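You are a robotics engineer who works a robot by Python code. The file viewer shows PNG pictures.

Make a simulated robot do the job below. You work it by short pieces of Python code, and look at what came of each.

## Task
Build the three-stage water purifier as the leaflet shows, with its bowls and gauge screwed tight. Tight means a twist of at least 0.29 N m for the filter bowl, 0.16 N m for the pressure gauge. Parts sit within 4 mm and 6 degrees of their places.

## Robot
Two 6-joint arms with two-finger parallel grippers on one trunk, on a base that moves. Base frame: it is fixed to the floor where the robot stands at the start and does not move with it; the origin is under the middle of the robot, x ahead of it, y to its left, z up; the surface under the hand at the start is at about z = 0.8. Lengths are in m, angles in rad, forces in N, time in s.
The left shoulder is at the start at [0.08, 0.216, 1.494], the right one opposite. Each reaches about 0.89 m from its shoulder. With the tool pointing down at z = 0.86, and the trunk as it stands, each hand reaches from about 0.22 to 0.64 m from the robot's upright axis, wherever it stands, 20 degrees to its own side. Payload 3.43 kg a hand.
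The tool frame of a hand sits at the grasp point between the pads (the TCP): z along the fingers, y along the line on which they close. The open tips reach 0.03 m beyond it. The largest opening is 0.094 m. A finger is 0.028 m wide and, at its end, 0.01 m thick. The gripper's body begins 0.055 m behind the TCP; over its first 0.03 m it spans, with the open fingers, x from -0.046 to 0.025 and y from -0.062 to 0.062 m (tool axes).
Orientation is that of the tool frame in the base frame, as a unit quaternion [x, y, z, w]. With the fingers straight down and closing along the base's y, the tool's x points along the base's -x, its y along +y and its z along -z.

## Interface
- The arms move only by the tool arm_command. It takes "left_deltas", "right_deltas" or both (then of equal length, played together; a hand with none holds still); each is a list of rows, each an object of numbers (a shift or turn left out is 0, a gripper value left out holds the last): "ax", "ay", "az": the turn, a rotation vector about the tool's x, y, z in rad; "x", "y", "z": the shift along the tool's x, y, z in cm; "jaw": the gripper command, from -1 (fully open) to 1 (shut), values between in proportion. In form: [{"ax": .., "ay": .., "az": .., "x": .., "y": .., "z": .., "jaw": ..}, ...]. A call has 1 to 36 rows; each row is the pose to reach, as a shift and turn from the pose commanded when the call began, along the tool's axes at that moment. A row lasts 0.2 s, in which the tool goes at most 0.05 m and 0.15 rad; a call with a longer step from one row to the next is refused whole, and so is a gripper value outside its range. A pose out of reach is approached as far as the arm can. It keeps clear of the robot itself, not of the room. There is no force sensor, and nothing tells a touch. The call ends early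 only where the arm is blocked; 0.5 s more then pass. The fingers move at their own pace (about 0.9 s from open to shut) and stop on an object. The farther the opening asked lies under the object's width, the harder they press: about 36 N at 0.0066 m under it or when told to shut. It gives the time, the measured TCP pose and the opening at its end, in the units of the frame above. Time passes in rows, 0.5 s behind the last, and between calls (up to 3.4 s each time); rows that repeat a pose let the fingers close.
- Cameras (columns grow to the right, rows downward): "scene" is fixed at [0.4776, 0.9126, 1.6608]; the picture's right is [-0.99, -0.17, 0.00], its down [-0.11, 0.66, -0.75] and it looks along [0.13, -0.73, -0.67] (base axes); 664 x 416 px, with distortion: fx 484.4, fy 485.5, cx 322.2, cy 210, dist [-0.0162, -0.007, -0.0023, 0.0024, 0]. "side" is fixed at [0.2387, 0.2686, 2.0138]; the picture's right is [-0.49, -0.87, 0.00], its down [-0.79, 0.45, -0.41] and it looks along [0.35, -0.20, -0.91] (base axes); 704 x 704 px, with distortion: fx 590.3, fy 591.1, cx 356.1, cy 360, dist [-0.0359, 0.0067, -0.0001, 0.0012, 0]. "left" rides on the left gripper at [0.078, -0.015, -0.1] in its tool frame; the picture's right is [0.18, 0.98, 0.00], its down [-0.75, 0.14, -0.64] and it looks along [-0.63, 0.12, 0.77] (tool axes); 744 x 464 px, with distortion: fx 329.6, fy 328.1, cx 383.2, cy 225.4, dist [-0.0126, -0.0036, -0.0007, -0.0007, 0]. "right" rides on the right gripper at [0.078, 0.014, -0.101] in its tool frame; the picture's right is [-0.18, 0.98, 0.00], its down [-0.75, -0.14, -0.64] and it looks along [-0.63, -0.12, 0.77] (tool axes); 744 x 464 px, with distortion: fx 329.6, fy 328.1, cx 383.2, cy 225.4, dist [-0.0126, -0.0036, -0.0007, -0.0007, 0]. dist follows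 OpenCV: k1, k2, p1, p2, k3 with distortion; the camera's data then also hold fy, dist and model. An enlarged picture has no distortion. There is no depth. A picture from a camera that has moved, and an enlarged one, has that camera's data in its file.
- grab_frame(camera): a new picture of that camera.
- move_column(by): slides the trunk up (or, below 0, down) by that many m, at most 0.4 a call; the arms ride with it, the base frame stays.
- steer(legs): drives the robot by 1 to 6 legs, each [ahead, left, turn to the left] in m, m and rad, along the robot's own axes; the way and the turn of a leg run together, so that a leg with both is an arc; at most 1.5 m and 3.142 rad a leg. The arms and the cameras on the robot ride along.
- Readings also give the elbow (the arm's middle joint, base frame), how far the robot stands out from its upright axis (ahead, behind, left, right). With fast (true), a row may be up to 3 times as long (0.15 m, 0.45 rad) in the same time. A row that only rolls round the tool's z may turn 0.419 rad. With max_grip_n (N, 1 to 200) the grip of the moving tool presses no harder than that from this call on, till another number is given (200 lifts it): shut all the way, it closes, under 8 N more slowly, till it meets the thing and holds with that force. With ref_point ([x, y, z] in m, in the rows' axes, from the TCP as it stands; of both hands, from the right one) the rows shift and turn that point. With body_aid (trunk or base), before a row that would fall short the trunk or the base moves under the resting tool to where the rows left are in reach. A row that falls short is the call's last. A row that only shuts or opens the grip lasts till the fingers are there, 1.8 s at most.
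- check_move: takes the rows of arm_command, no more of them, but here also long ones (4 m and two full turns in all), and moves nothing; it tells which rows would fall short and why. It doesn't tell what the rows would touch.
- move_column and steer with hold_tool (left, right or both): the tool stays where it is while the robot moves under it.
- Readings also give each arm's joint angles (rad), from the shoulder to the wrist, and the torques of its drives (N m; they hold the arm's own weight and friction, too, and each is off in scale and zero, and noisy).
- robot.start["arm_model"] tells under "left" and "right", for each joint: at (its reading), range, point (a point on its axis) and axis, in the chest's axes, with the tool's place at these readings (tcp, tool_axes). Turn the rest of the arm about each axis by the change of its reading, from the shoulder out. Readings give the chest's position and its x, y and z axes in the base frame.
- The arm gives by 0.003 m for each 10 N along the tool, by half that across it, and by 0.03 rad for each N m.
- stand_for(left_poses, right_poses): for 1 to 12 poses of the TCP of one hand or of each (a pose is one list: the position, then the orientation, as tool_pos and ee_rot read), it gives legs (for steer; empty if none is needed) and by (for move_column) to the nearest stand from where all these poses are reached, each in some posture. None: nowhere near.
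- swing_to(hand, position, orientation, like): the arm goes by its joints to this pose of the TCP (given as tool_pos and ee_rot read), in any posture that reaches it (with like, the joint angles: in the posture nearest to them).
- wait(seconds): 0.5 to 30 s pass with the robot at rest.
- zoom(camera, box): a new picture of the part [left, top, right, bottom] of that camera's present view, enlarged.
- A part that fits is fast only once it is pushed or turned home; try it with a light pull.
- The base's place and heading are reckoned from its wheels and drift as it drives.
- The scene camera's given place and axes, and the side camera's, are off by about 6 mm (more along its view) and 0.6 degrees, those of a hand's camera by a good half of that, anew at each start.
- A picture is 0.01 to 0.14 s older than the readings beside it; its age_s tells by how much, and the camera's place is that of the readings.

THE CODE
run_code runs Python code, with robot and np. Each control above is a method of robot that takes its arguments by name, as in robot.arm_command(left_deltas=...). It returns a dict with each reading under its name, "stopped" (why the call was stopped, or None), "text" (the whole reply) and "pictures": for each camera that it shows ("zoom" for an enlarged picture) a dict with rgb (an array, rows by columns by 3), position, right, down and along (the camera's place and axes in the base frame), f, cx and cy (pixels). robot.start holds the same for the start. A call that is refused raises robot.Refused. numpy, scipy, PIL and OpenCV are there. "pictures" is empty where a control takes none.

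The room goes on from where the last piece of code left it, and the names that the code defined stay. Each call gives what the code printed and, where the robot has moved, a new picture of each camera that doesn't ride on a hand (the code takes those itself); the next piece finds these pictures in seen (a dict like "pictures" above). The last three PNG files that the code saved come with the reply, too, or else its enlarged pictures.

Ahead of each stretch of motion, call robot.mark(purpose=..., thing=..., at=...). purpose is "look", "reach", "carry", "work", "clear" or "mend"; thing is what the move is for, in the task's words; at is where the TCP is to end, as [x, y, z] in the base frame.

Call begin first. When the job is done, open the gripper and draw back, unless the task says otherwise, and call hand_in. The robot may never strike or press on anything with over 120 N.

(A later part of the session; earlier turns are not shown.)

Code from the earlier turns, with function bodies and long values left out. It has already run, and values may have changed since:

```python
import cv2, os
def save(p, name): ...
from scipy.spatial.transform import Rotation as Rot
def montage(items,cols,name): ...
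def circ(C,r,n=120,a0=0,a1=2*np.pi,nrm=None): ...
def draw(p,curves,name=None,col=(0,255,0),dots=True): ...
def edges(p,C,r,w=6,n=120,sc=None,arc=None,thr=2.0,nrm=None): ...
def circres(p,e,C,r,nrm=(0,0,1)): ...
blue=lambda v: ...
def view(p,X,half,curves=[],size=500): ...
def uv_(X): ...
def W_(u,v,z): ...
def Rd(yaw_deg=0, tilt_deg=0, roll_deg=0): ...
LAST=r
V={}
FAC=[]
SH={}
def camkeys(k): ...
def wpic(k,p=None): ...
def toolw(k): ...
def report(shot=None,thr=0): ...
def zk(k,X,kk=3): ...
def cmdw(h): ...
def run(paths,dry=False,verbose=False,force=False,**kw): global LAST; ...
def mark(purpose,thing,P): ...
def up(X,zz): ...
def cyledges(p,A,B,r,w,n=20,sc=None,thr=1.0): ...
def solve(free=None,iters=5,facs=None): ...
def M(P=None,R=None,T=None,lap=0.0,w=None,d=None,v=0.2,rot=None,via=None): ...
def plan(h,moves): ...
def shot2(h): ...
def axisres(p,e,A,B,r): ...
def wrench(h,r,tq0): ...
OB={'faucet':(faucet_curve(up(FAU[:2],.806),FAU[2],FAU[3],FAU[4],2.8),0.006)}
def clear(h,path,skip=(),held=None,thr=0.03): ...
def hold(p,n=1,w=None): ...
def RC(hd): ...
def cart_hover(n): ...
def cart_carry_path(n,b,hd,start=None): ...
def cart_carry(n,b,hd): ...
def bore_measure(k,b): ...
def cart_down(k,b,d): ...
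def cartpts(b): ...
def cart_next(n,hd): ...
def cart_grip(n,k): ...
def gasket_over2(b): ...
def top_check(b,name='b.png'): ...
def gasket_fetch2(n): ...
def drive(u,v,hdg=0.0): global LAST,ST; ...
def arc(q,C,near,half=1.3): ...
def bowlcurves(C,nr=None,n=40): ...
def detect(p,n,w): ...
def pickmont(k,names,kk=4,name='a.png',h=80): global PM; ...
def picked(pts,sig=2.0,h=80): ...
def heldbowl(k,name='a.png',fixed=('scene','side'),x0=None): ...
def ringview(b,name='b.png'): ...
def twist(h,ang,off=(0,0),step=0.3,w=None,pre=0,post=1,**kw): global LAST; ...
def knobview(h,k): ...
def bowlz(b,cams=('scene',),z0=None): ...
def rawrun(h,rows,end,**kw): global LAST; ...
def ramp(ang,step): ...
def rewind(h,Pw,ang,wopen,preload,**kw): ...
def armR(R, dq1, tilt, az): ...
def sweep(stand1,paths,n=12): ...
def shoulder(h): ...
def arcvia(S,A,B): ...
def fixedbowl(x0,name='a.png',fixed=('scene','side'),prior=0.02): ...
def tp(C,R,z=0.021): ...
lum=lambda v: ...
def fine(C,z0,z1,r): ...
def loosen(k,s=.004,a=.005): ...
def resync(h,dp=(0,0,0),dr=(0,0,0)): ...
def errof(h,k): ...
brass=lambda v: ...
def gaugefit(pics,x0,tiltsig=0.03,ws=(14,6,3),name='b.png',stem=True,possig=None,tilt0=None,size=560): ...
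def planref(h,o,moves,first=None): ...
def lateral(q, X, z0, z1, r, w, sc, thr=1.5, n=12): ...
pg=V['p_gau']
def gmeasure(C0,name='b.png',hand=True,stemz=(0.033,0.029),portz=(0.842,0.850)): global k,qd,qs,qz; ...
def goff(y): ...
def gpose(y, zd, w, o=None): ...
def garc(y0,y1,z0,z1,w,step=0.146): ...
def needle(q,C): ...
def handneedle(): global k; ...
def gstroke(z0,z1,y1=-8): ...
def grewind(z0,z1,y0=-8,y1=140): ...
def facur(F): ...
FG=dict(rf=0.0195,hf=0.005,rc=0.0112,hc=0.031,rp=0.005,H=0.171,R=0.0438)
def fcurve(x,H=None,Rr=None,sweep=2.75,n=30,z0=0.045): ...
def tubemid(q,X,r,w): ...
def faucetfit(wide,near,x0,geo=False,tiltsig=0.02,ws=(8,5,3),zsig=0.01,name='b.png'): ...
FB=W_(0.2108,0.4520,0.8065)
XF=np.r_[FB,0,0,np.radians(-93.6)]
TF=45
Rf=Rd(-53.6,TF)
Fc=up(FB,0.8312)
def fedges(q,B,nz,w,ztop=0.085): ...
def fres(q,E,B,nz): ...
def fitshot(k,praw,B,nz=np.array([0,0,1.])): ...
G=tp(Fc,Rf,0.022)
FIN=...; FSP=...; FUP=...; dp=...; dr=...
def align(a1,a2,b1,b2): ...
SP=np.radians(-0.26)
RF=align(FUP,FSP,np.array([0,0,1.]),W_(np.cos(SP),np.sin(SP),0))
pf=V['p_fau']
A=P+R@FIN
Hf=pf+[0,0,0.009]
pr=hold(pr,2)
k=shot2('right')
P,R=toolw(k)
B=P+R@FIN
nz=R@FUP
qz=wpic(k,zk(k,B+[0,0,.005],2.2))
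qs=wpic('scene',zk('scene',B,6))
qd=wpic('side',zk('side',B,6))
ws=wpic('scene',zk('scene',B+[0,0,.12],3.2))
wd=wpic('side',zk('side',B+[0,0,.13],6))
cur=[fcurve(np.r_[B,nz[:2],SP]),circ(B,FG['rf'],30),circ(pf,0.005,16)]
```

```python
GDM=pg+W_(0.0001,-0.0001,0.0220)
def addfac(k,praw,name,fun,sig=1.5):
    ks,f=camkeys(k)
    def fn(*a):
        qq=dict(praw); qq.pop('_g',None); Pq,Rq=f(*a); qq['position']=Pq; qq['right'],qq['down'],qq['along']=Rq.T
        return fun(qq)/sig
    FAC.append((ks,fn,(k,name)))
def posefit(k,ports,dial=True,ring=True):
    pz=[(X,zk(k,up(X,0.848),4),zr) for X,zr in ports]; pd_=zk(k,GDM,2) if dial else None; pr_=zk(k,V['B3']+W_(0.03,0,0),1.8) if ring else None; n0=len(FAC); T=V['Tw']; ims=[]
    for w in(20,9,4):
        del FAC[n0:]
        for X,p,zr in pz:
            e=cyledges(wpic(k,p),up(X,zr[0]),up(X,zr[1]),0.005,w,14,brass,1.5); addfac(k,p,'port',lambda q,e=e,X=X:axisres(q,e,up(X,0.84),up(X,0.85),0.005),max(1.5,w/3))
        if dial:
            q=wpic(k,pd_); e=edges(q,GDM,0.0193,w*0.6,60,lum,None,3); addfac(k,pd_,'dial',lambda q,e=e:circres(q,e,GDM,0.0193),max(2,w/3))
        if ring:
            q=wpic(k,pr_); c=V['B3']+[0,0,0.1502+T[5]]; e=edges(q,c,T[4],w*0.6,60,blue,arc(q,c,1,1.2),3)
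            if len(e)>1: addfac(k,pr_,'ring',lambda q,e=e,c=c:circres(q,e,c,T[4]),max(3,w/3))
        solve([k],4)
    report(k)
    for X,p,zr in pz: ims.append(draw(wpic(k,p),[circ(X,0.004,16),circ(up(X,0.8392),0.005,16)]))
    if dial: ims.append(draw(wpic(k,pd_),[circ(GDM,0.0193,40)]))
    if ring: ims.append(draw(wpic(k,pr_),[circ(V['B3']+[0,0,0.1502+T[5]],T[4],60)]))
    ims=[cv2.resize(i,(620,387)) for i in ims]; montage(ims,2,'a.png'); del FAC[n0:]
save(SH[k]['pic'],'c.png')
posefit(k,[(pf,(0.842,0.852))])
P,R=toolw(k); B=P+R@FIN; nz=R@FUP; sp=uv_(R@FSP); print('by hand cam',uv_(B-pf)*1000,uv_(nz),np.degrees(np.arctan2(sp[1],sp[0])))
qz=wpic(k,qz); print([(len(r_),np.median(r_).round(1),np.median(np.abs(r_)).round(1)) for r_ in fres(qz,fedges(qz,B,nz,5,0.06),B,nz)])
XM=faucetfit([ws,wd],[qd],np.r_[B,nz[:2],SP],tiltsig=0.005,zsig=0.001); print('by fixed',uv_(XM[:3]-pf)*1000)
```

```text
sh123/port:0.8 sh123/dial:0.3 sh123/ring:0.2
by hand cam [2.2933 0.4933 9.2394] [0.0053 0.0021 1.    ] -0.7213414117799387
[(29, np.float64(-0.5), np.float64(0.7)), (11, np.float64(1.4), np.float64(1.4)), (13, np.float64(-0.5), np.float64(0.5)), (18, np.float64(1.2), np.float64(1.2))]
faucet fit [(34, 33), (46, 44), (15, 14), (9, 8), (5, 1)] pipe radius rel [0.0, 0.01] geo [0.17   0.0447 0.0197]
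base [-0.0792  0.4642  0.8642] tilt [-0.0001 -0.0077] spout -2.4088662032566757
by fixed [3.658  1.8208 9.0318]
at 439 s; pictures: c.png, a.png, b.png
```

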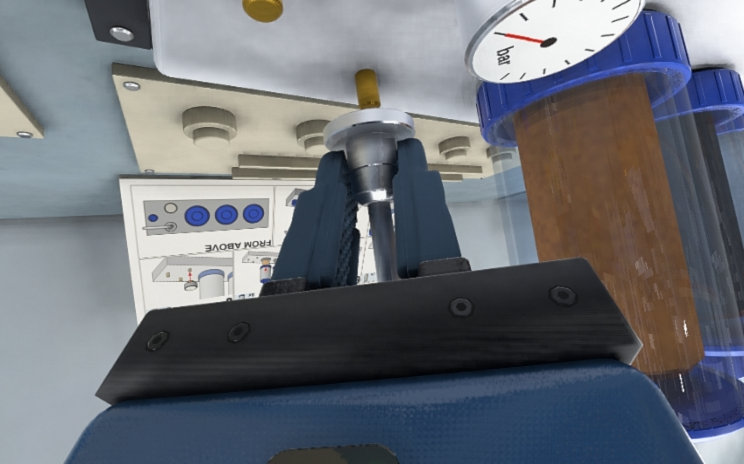

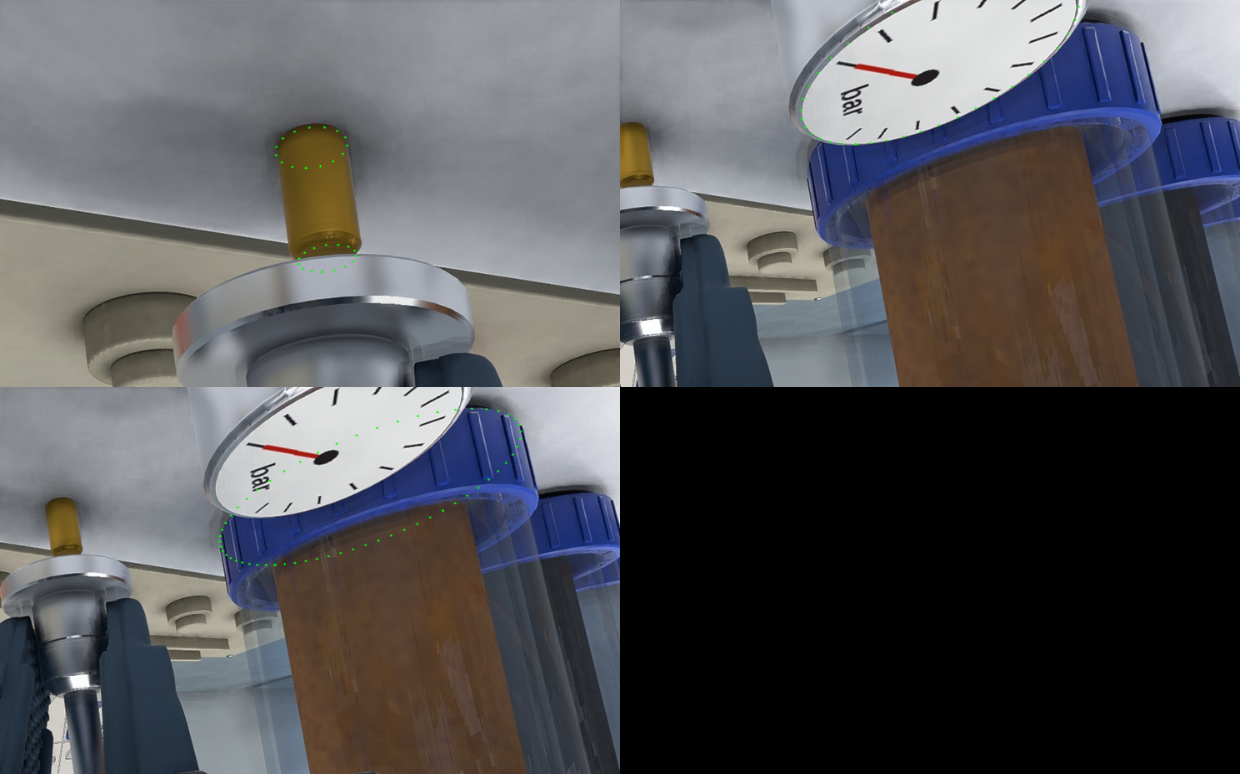

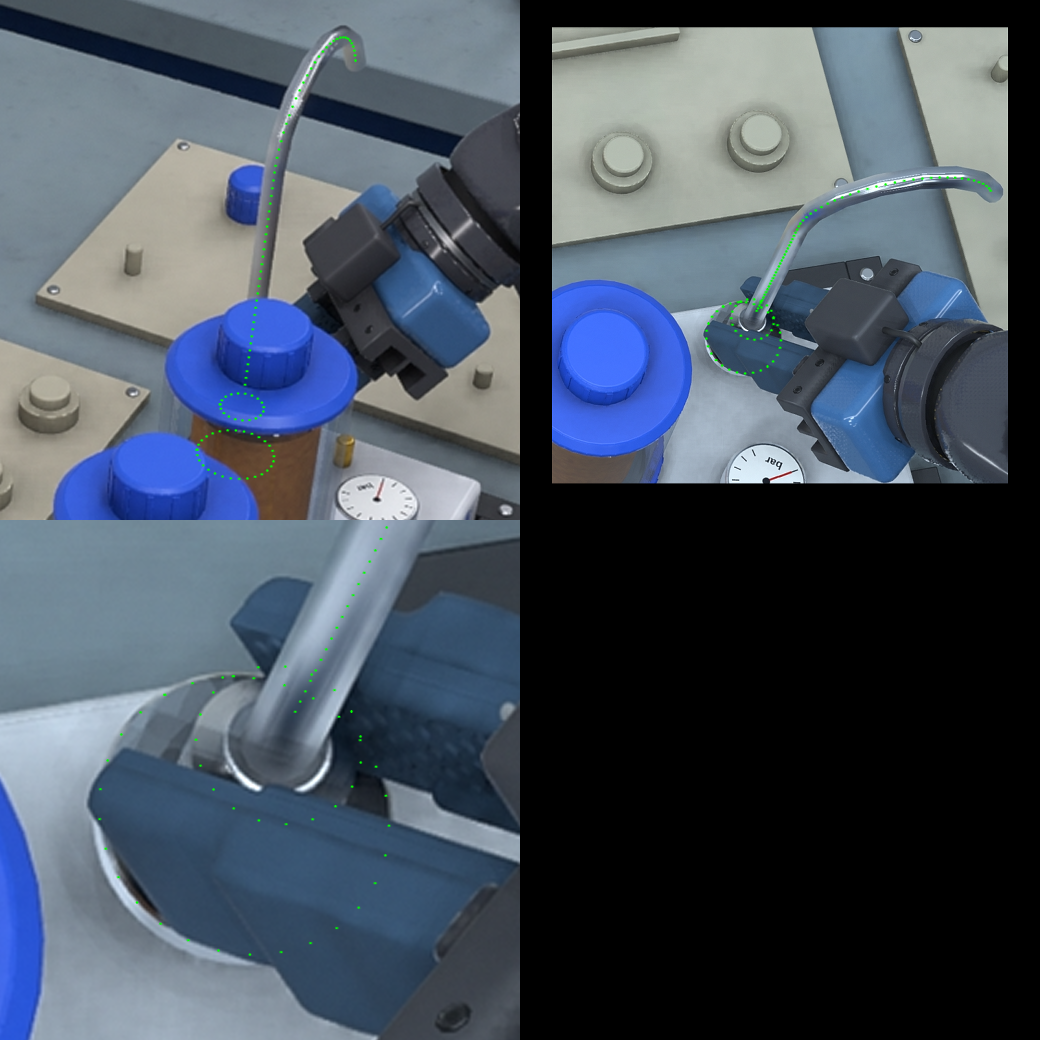

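```python
XM=faucetfit([ws,wd],[],np.r_[B,nz[:2],SP],tiltsig=0.01,zsig=0.001); print('by fixed',uv_(XM[:3]-pf)*1000)
nz2=np.r_[XM[3:5],1]
cur=[circ(XM[:3],FG['rf'],40),circ(XM[:3]+nz2*0.005,FG['rf'],40),circ(XM[:3]+nz2*0.035,0.0068,24)]
cur2=[circ(B,FG['rf'],40),circ(B+nz*0.005,FG['rf'],40),circ(B+nz*0.035,0.0068,24)]
montage([view(qd,B+[0,0,.015],.028,c_,640)['im'] for c_ in(cur,cur2)],2,'a.png')
o1,r1,e2,ne,md=lateral(qz,pf,0.842,0.852,0.005,6,brass); print('port lateral',o1*1000,r1*1000,uv_(e2))
o2,r2,e3,ne,md=lateral(qz,B,B[2]+0.001,B[2]+0.004,0.0198,6,None); print('flange lateral',o2*1000,r2*1000,ne); o3,r3,e3,ne,md=lateral(qz,B,B[2]+0.008,B[2]+0.018,0.011,6,None); print('collar lateral',o3*1000,r3*1000,ne,'B-pf along e2',(B-pf)@e2*1000)
```

```text
faucet fit [(37, 33), (47, 44)] pipe radius rel [0.0, 0.01] geo [0.17   0.0447 0.0197]
base [-0.0799  0.4633  0.864 ] tilt [ 0.0038 -0.0024] spout -2.42949324632604
by fixed [2.9844 0.8984 8.7962]
port lateral 0.04456732277595369 4.73166477441213 [0.8348 0.5506 0.    ]
flange lateral 0.28378280870576944 19.759248274552572 21
collar lateral -0.07370058031493557 11.256237004720465 22 B-pf along e2 2.1860236366780113
at 439 s; pictures: b.png, a.png
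```

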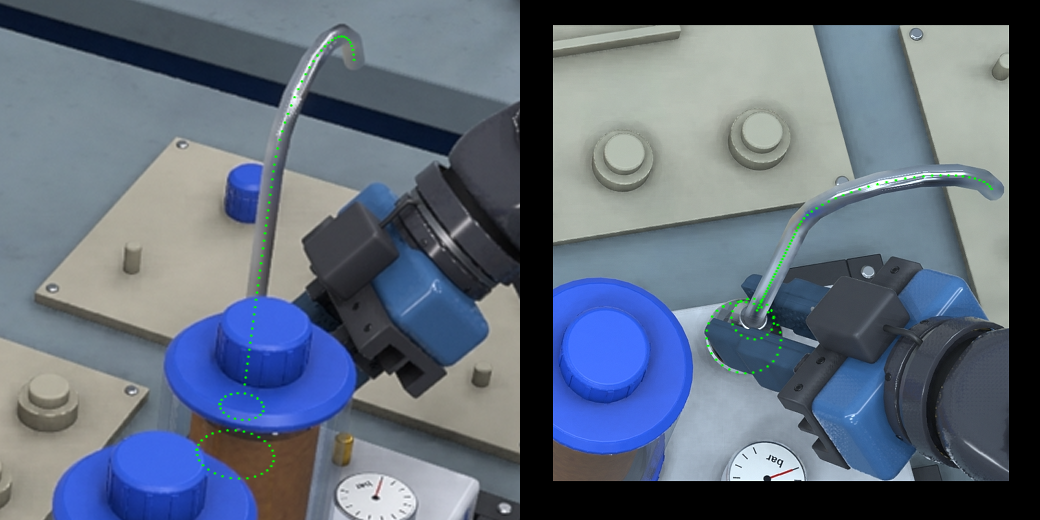

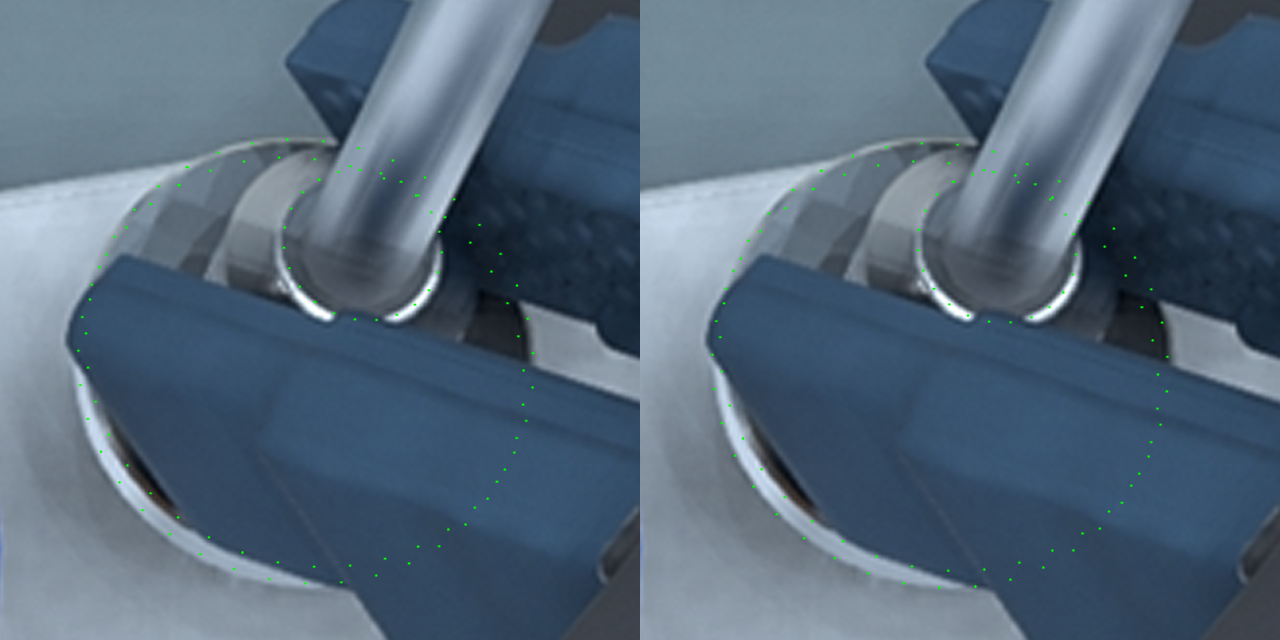

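```python
pr=hold(planref('right',FIN,[M(d=W_(-0.0025,-0.0007,-0.0066),rot=np.array([0,0,np.radians(2.0)])-0.004*W_(0,1,0),T=0.8)]),2)
run({'right':pr})
def fmeasure(zr=(0.841,0.848),port=True):
    global k,B,nz,qz,XM,ws,wd,qd
    k=shot2('right'); loosen(k); posefit(k,[(pf,zr)] if port else [])
    P,R=toolw(k); B=P+R@FIN; nz=R@FUP; print('by hand cam',uv_(B-pf)*1000,uv_(nz),'cmd',uv_(cmdw('right')[0]+cmdw('right')[1]@FIN-pf)*1000)
    qz=wpic(k,zk(k,B+[0,0,.01],2.2))
    print([(len(r_),np.median(r_).round(1),np.median(np.abs(r_)).round(1)) for r_ in fres(qz,fedges(qz,B,nz,5,0.06),B,nz)])
    o2,r2,e2,ne,md=lateral(qz,B,B[2]+0.001,B[2]+0.004,0.0198,6,None); o3,r3,e3,ne,md=lateral(qz,B,B[2]+0.008,B[2]+0.018,0.011,6,None)
    if port: o1,r1,e2,ne,md=lateral(qz,pf,*zr,0.0047,6,brass); print('lateral flange-port',((B-pf)@e2+o2-o1)*1000,'collar',((B-pf)@e2+o3-o1)*1000,uv_(e2))
    ws=wpic('scene',zk('scene',B+[0,0,.14],4)); wd=wpic('side',zk('side',B+[0,0,.13],6))
    XM=faucetfit([ws,wd],[],np.r_[B,nz[:2],SP],tiltsig=0.01,zsig=0.002); print('by fixed',uv_(XM[:3]-pf)*1000)
    draw(qz,[circ(B,FG['rf'],30,nrm=nz),circ(up(pf,0.839),0.0047,16)],'c.png')
fmeasure()
```

```text
right: 6 rows, step 0.002 m 0.012 rad, margin 1.02 j4 row 1, ikerr 0.0000, qend [-0.39  0.22  0.    1.53 -0.02 -0.97  0.03]
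t=440.1 right err mm(uvz) [0.4 0.6 0.1] mrad [ 4.4  2.5 -8. ] w 0.0216 tq [-0.15, 13.69, 0.28, 9.1, -0.17, 0.95, 0.0] chest z 1.3671
sh124/port:0.9 sh124/dial:0.1 sh124/ring:0.2
by hand cam [-0.5989  0.2734  2.2387] [0.0059 0.0033 1.    ] cmd [-2.5 -0.7  2.4]
[(28, np.float64(0.1), np.float64(0.5)), (12, np.float64(1.7), np.float64(1.9)), (16, np.float64(-0.2), np.float64(1.7)), (28, np.float64(-0.2), np.float64(0.7))]
lateral flange-port -0.5233406218532075 collar -0.29691542694355016 [0.8257 0.5641 0.    ]
faucet fit [(30, 29), (45, 43)] pipe radius rel [0.0, 0.0] geo [0.17   0.0447 0.0197]
base [-0.0829  0.4627  0.8568] tilt [0.0046 0.0025] spout -0.7265374086553884
by fixed [-0.0558  0.3143  1.6495]
at 440 s; pictures: scene, side, a.png, b.png, c.png
```

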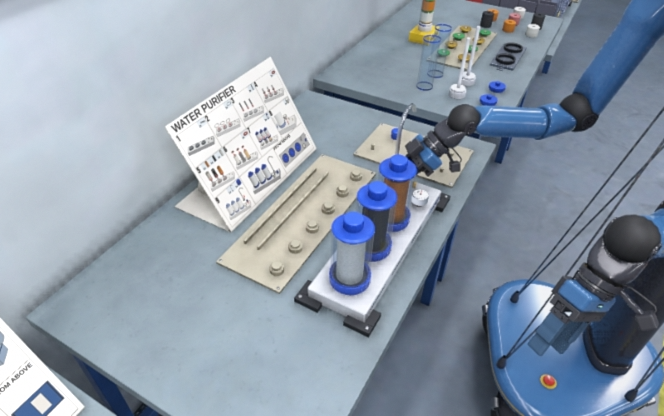

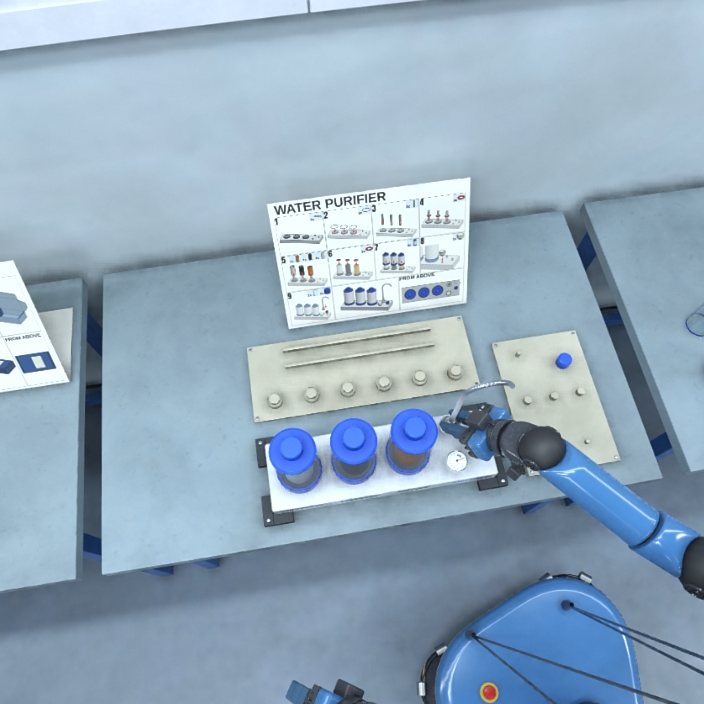

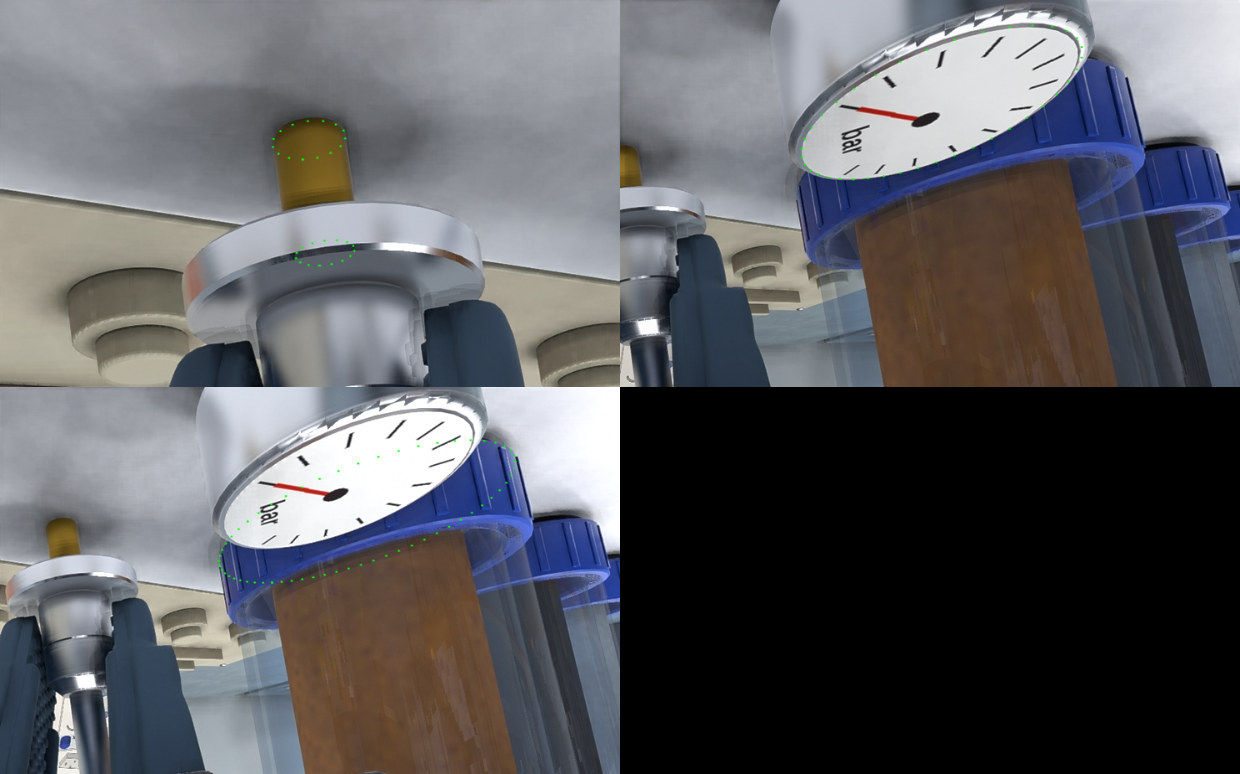

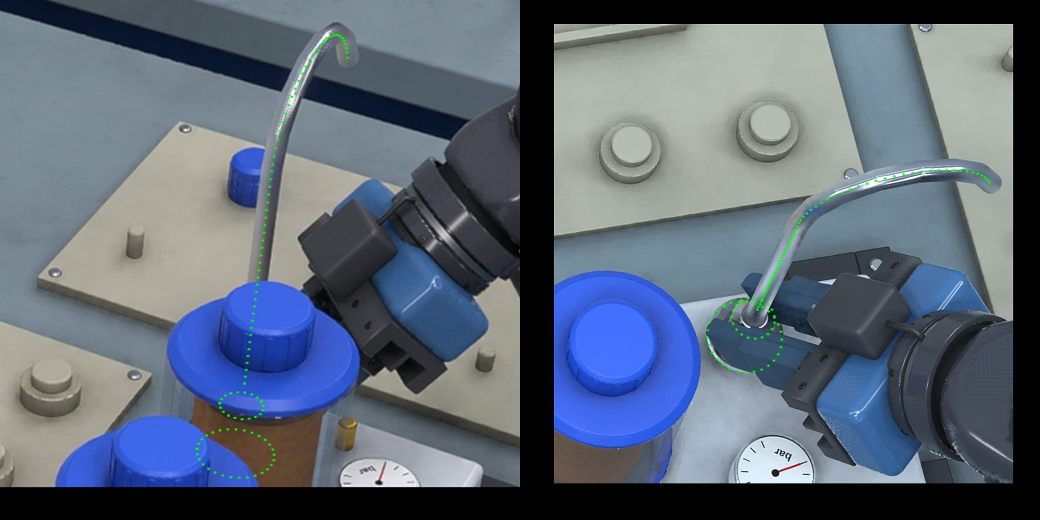

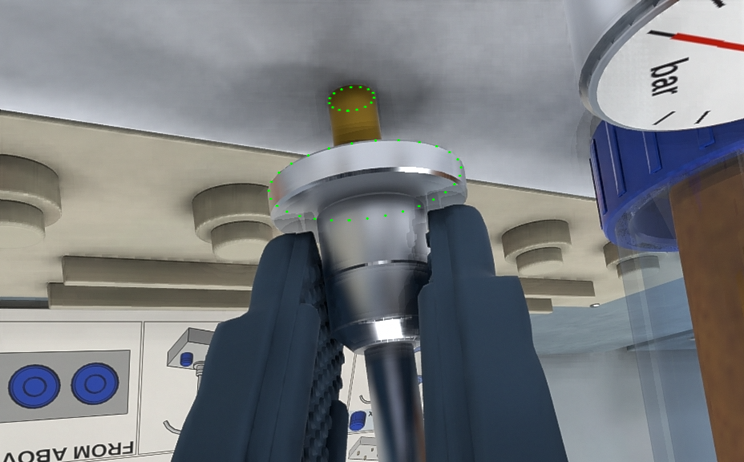

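```python
tq0=np.array(LAST['right_joint torques'])
pr=planref('right',FIN,[M(d=W_(0.0004,-0.0002,0),rot=np.array([0,0,np.radians(0.3)])-0.003*W_(0,1,0)+0.002*W_(1,0,0),T=0.4),M(d=[0,0,-0.009],T=0.8,lap=0.4)])
run({'right':pr}); print('wrench',wrench('right',LAST,tq0))
k=shot2('right'); loosen(k); posefit(k,[]); P,R=toolw(k); B=P+R@FIN; print('by hand cam',uv_(B-pf)*1000,'cmd',uv_(cmdw('right')[0]+cmdw('right')[1]@FIN-pf)*1000)
qz=wpic(k,zk(k,B+[0,0,.01],2.2)); draw(qz,[circ(B,FG['rf'],30,nrm=nz),circ(up(pf,0.839),0.0047,16)],'a.png')
```

```text
right: 4 rows, step 0.003 m 0.003 rad, margin 1.04 j4 row 1, ikerr 0.0000, qend [-0.39  0.22  0.    1.5  -0.02 -0.94  0.02]
t=441.2 right err mm(uvz) [-0.2  0.8  1.5] mrad [ 1.8 -5.1 -4.4] w 0.0216 tq [-0.63, 10.52, 0.7, 7.38, 0.14, 0.26, -0.05] chest z 1.3681
wrench [-2.98 -0.79 -3.33  0.26 -0.14  0.27]
sh125/dial:0.2 sh125/ring:0.4
by hand cam [-0.9171  0.3954 -5.7134] cmd [-2.1 -0.9 -6.6]
at 441 s; pictures: scene, side, a.png
```

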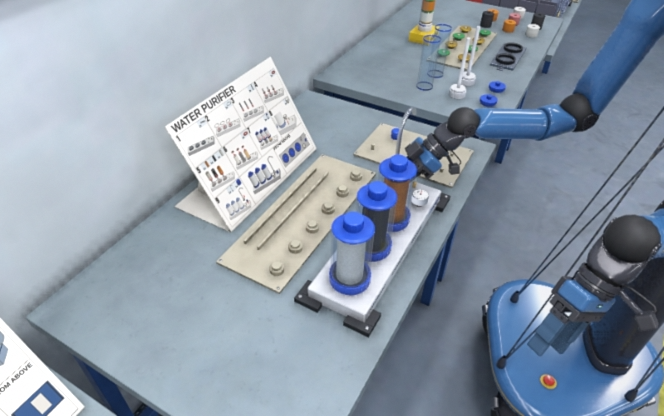

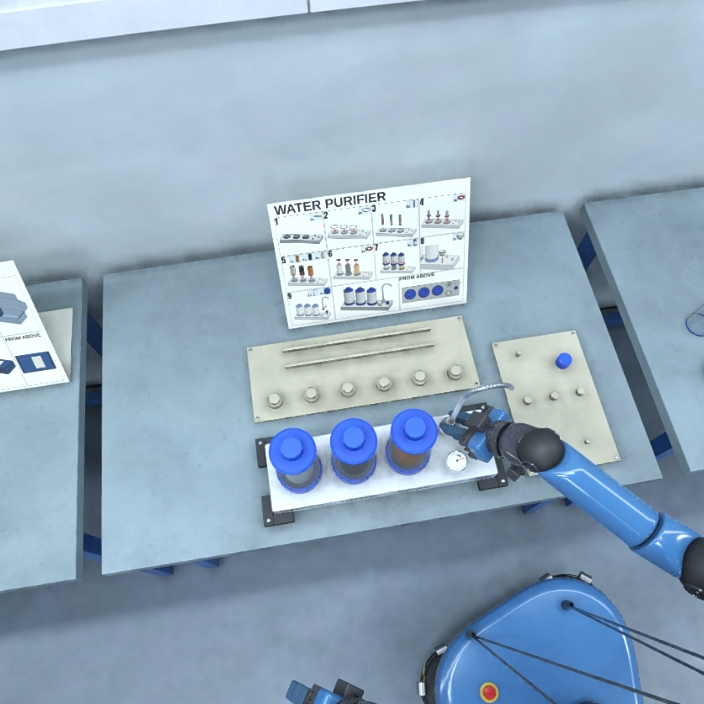

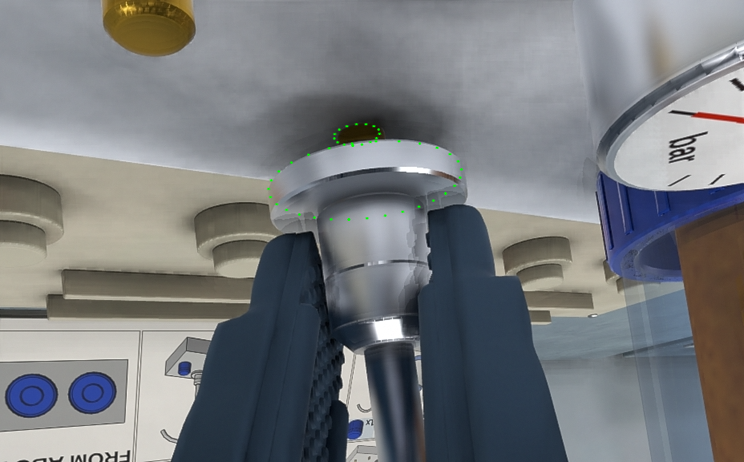

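```python
mark('work','faucet',tp(up(pf,0.8637),RF,0.022))
run({'right':hold(plan('right',[M(d=W_(0.0004,-0.0002,-0.0152),T=1.4)]),1)}); print('wrench',wrench('right',LAST,tq0))
k=shot2('right'); loosen(k); posefit(k,[]); P,R=toolw(k); B=P+R@FIN; print('by hand cam',uv_(B-pf)*1000,'cmd',uv_(cmdw('right')[0]+cmdw('right')[1]@FIN-pf)*1000)
qz=wpic(k,zk(k,B+[0,0,.01],3)); draw(qz,[circ(B,FG['rf'],30,nrm=nz)],'a.png')
ws=wpic('scene',zk('scene',B+[0,0,.14],4)); wd=wpic('side',zk('side',B+[0,0,.13],6))
XM=faucetfit([ws,wd],[],np.r_[B,0,0,SP],tiltsig=0.01,zsig=0.003); print('by fixed',uv_(XM[:3]-pf)*1000)
```

```text
right: 8 rows, step 0.004 m 0.000 rad, margin 1.06 j4 row 1, ikerr 0.0000, qend [-0.39  0.22  0.    1.46 -0.01 -0.89  0.02]
t=442.9 right err mm(uvz) [-0.6  1.7  5.7] mrad [  7.4 -10.4  -5.9] w 0.0216 tq [-1.24, 6.95, 0.18, 3.69, 0.2, -0.71, 0.0] chest z 1.3672
wrench [ -0.66   1.68 -11.7    0.06  -0.02   0.05]
sh126/dial:0.2 sh126/ring:0.1
by hand cam [ -3.7819   2.1181 -17.3263] cmd [ -1.7  -1.1 -21.8]
faucet fit [(37, 36), (26, 25)] pipe radius rel [0.0, -0.01] geo [0.17   0.0447 0.0197]
base [-0.0902  0.4627  0.8408] tilt [ 0.044 -0.   ] spout -0.03635795982926672
by fixed [ -7.3231   0.3101 -14.3324]
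at 443 s; pictures: scene, side, a.png, b.png
```

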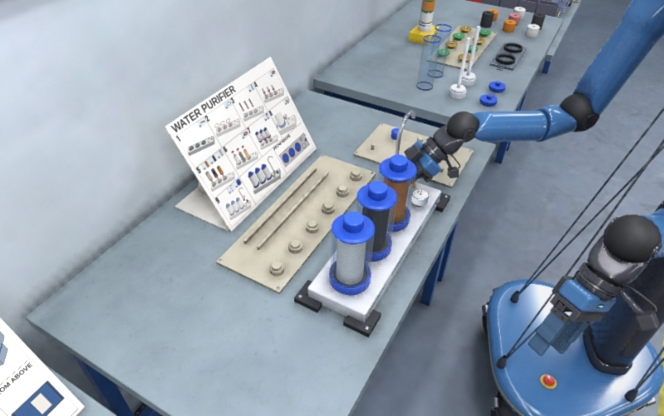

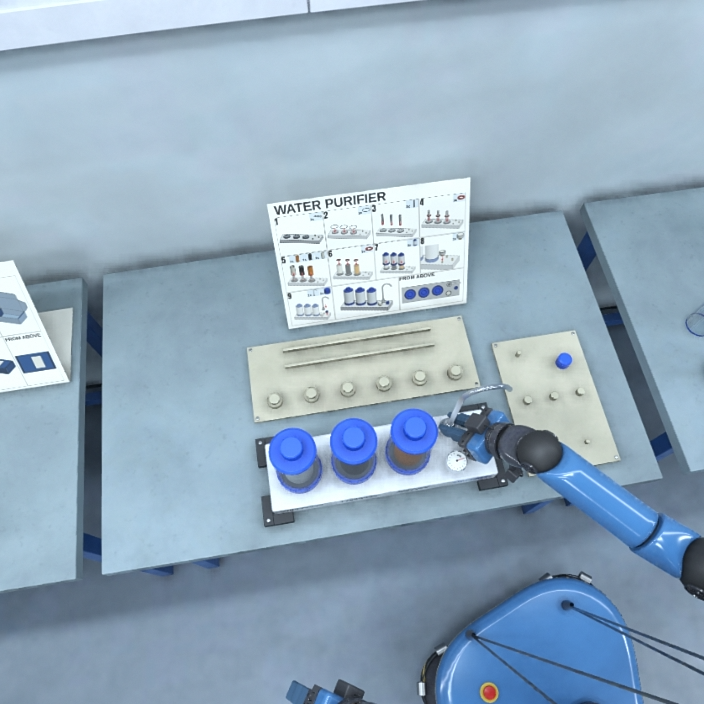

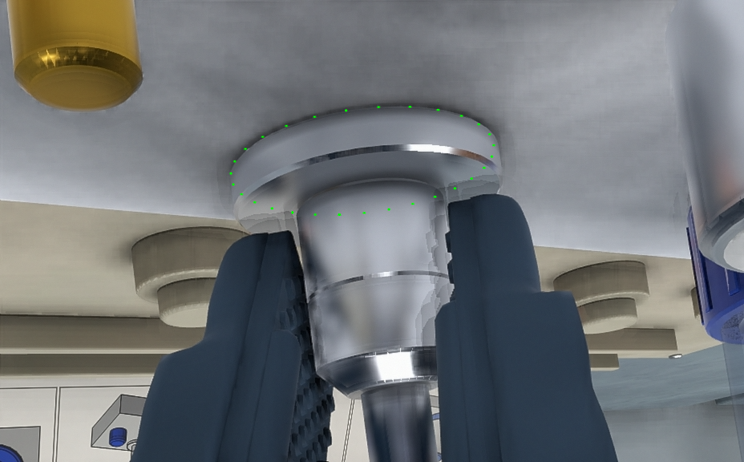

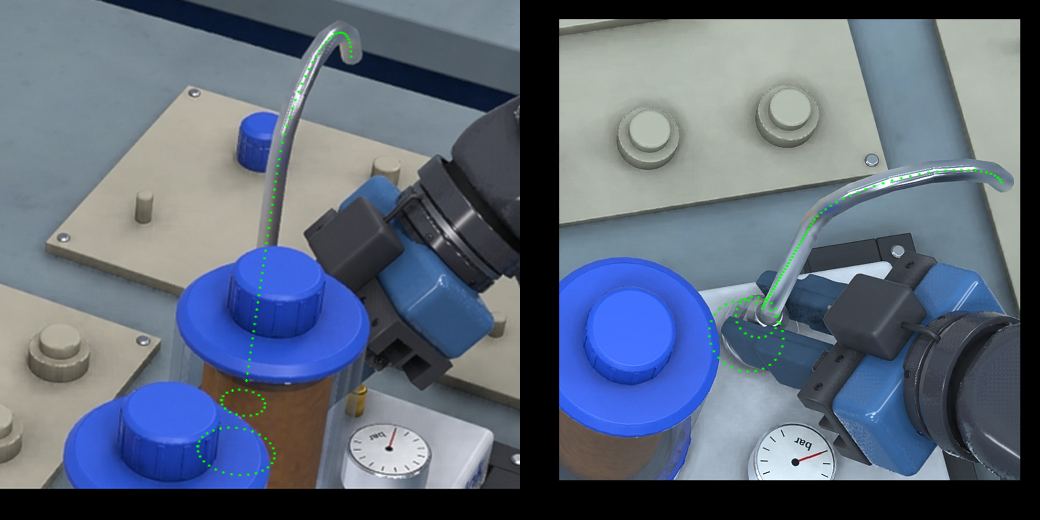

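```python
XM=faucetfit([ws,wd],[],np.r_[up(pf,0.839),0,0,SP],tiltsig=0.01,zsig=0.003); print('by fixed',uv_(XM[:3]-pf)*1000)
P,R=toolw(k); zz=zk(k,P+R@FIN+(P-pf)*[1,1,0]*0.8,6); save(zz,'a.png')
```

```text
faucet fit [(31, 30), (44, 43)] pipe radius rel [0.0, 0.01] geo [0.17   0.0447 0.0197]
base [-0.0824  0.4632  0.838 ] tilt [ 0.0023 -0.0005] spout -0.2853705605263686
by fixed [  0.4833   0.8796 -17.1882]
at 443 s; pictures: b.png, a.png
```

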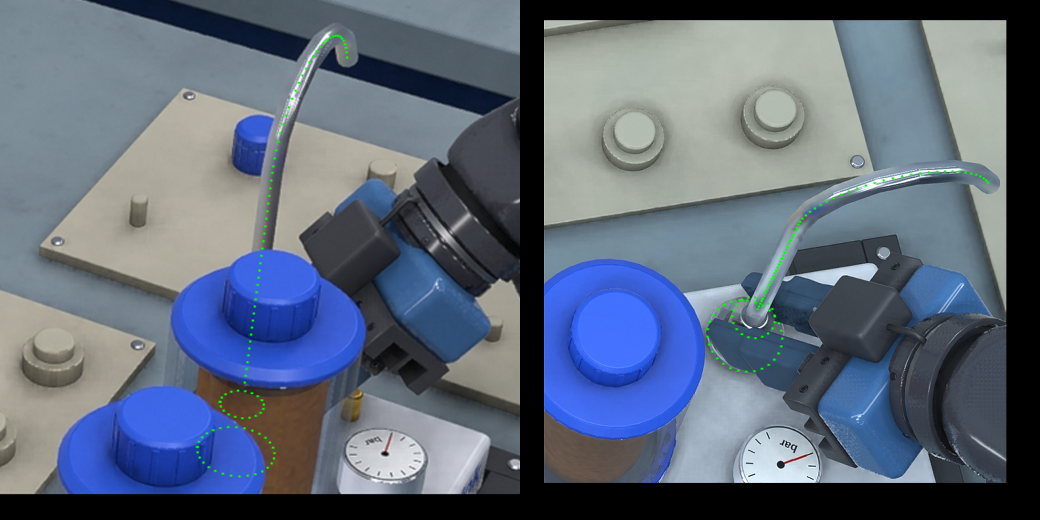

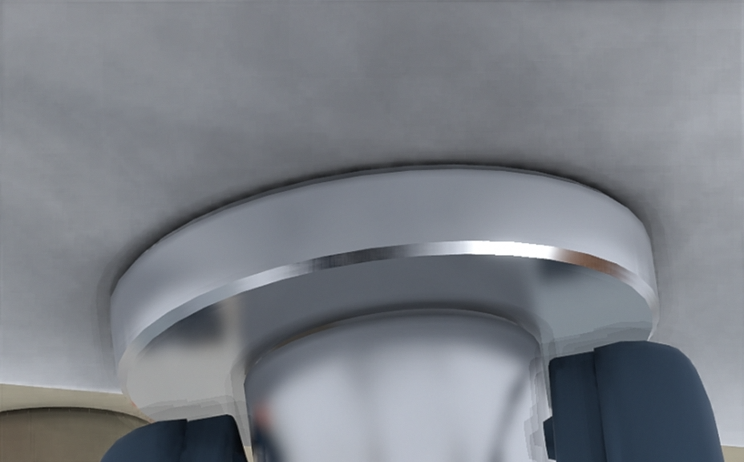

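```python
run({'right':hold(plan('right',[M(d=[0,0,0.0074],T=0.8)]),1)}); print('wrench',wrench('right',LAST,tq0))
ws=wpic('scene',zk('scene',pf+[0,0,.125],4)); wd=wpic('side',zk('side',pf+[0,0,.115],6))
XM2=faucetfit([ws,wd],[],XM,tiltsig=0.01,zsig=0.003); print('by fixed',uv_(XM2[:3]-pf)*1000,'cmd',uv_(cmdw('right')[0]+cmdw('right')[1]@FIN-pf)*1000)
k=shot2('right'); P,R=toolw(k); zz=zk(k,P+R@FIN+(P-pf)*[1,1,0]*0.8,6); save(zz,'a.png')
```

```text
right: 5 rows, step 0.003 m 0.000 rad, margin 1.08 j4 row 4, ikerr 0.0000, qend [-0.39  0.22  0.    1.48 -0.01 -0.92  0.02]
t=444.0 right err mm(uvz) [-0.4  2.  -2. ] mrad [ 4.7 -2.5 -4.9] w 0.0216 tq [-0.72, 12.54, 0.11, 8.49, 0.08, 0.55, 0.02] chest z 1.3661
wrench [-1.59  0.3  -0.66  0.05  0.14  0.07]
faucet fit [(31, 31), (44, 42)] pipe radius rel [0.0, 0.0] geo [0.17   0.0447 0.0197]
base [-0.0826  0.463   0.8379] tilt [0.0048 0.0015] spout -0.3902968782031848
by fixed [  0.2498   0.5938 -17.2837] cmd [ -1.7  -1.1 -14.4]
at 444 s; pictures: scene, side, b.png, a.png
```

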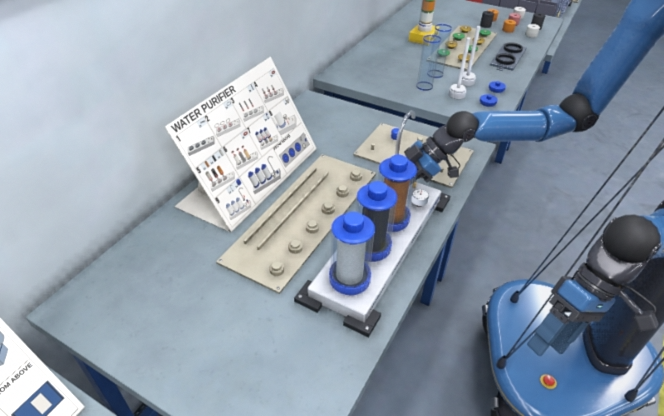

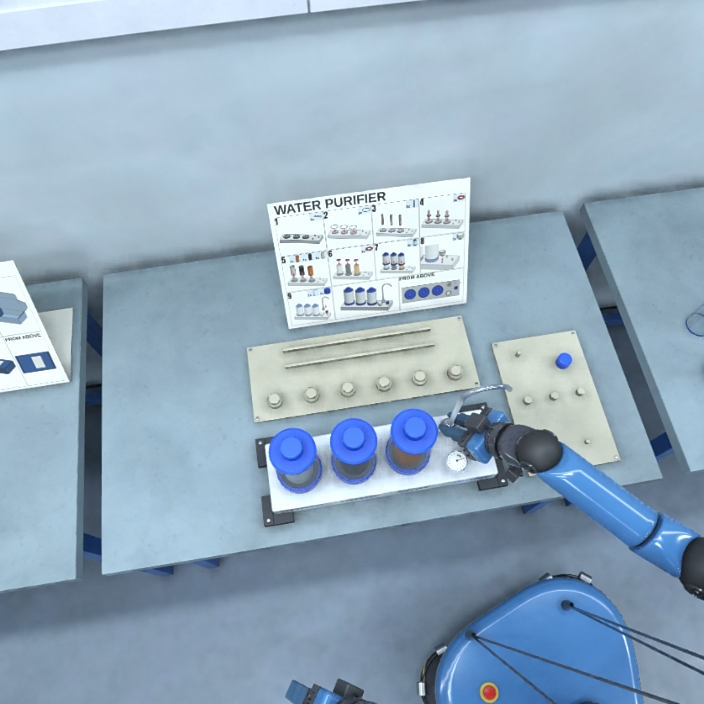

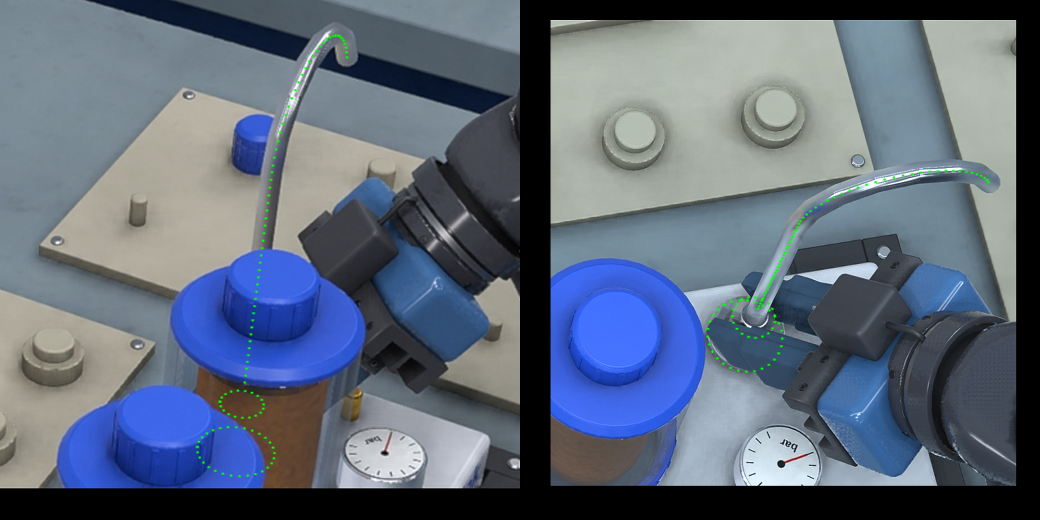

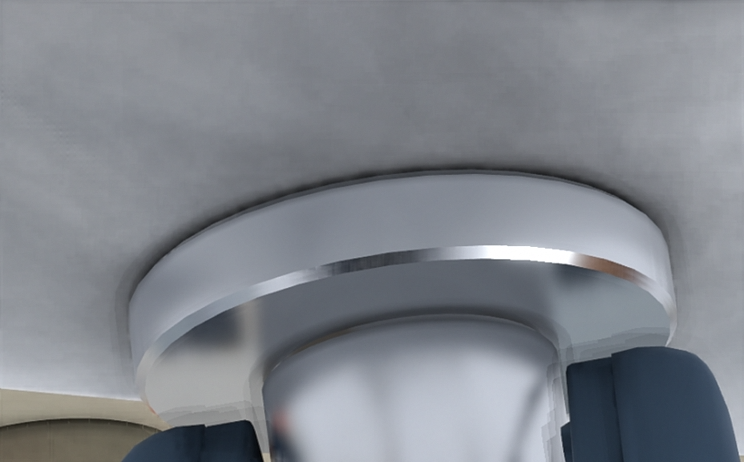

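```python
run({'right':hold(plan('right',[M(d=[0,0,0.0027],T=0.4)]),1)}); print('wrench',wrench('right',LAST,tq0))
ws=wpic('scene',zk('scene',pf+[0,0,.125],4)); wd=wpic('side',zk('side',pf+[0,0,.115],6))
XM2=faucetfit([ws,wd],[],XM,tiltsig=0.01,zsig=0.003); print('by fixed',uv_(XM2[:3]-pf)*1000,'cmd',uv_(cmdw('right')[0]+cmdw('right')[1]@FIN-pf)*1000)
k=shot2('right'); P,R=toolw(k); zz=zk(k,P+R@FIN+(P-pf)*[1,1,0]*0.8,6); save(zz,'a.png')
```

```text
right: 3 rows, step 0.001 m 0.000 rad, margin 1.06 j4 row 2, ikerr 0.0000, qend [-0.39  0.22  0.    1.5  -0.02 -0.93  0.02]
t=444.7 right err mm(uvz) [-0.6  1.9 -4.4] mrad [ 1.2  3.2 -3.5] w 0.0216 tq [1.06, 15.37, 0.45, 12.0, -0.2, 1.36, -0.06] chest z 1.3661
wrench [-4.53 -4.91  7.7   0.43 -0.02  0.47]
faucet fit [(31, 31), (46, 44)] pipe radius rel [0.0, 0.0] geo [0.17   0.0447 0.0197]
base [-0.0831  0.4624  0.8378] tilt [0.0093 0.0046] spout -0.49638978283223634
by fixed [ -0.2588   0.0386 -17.3288] cmd [ -1.7  -1.1 -11.7]
at 445 s; pictures: scene, side, b.png, a.png
```

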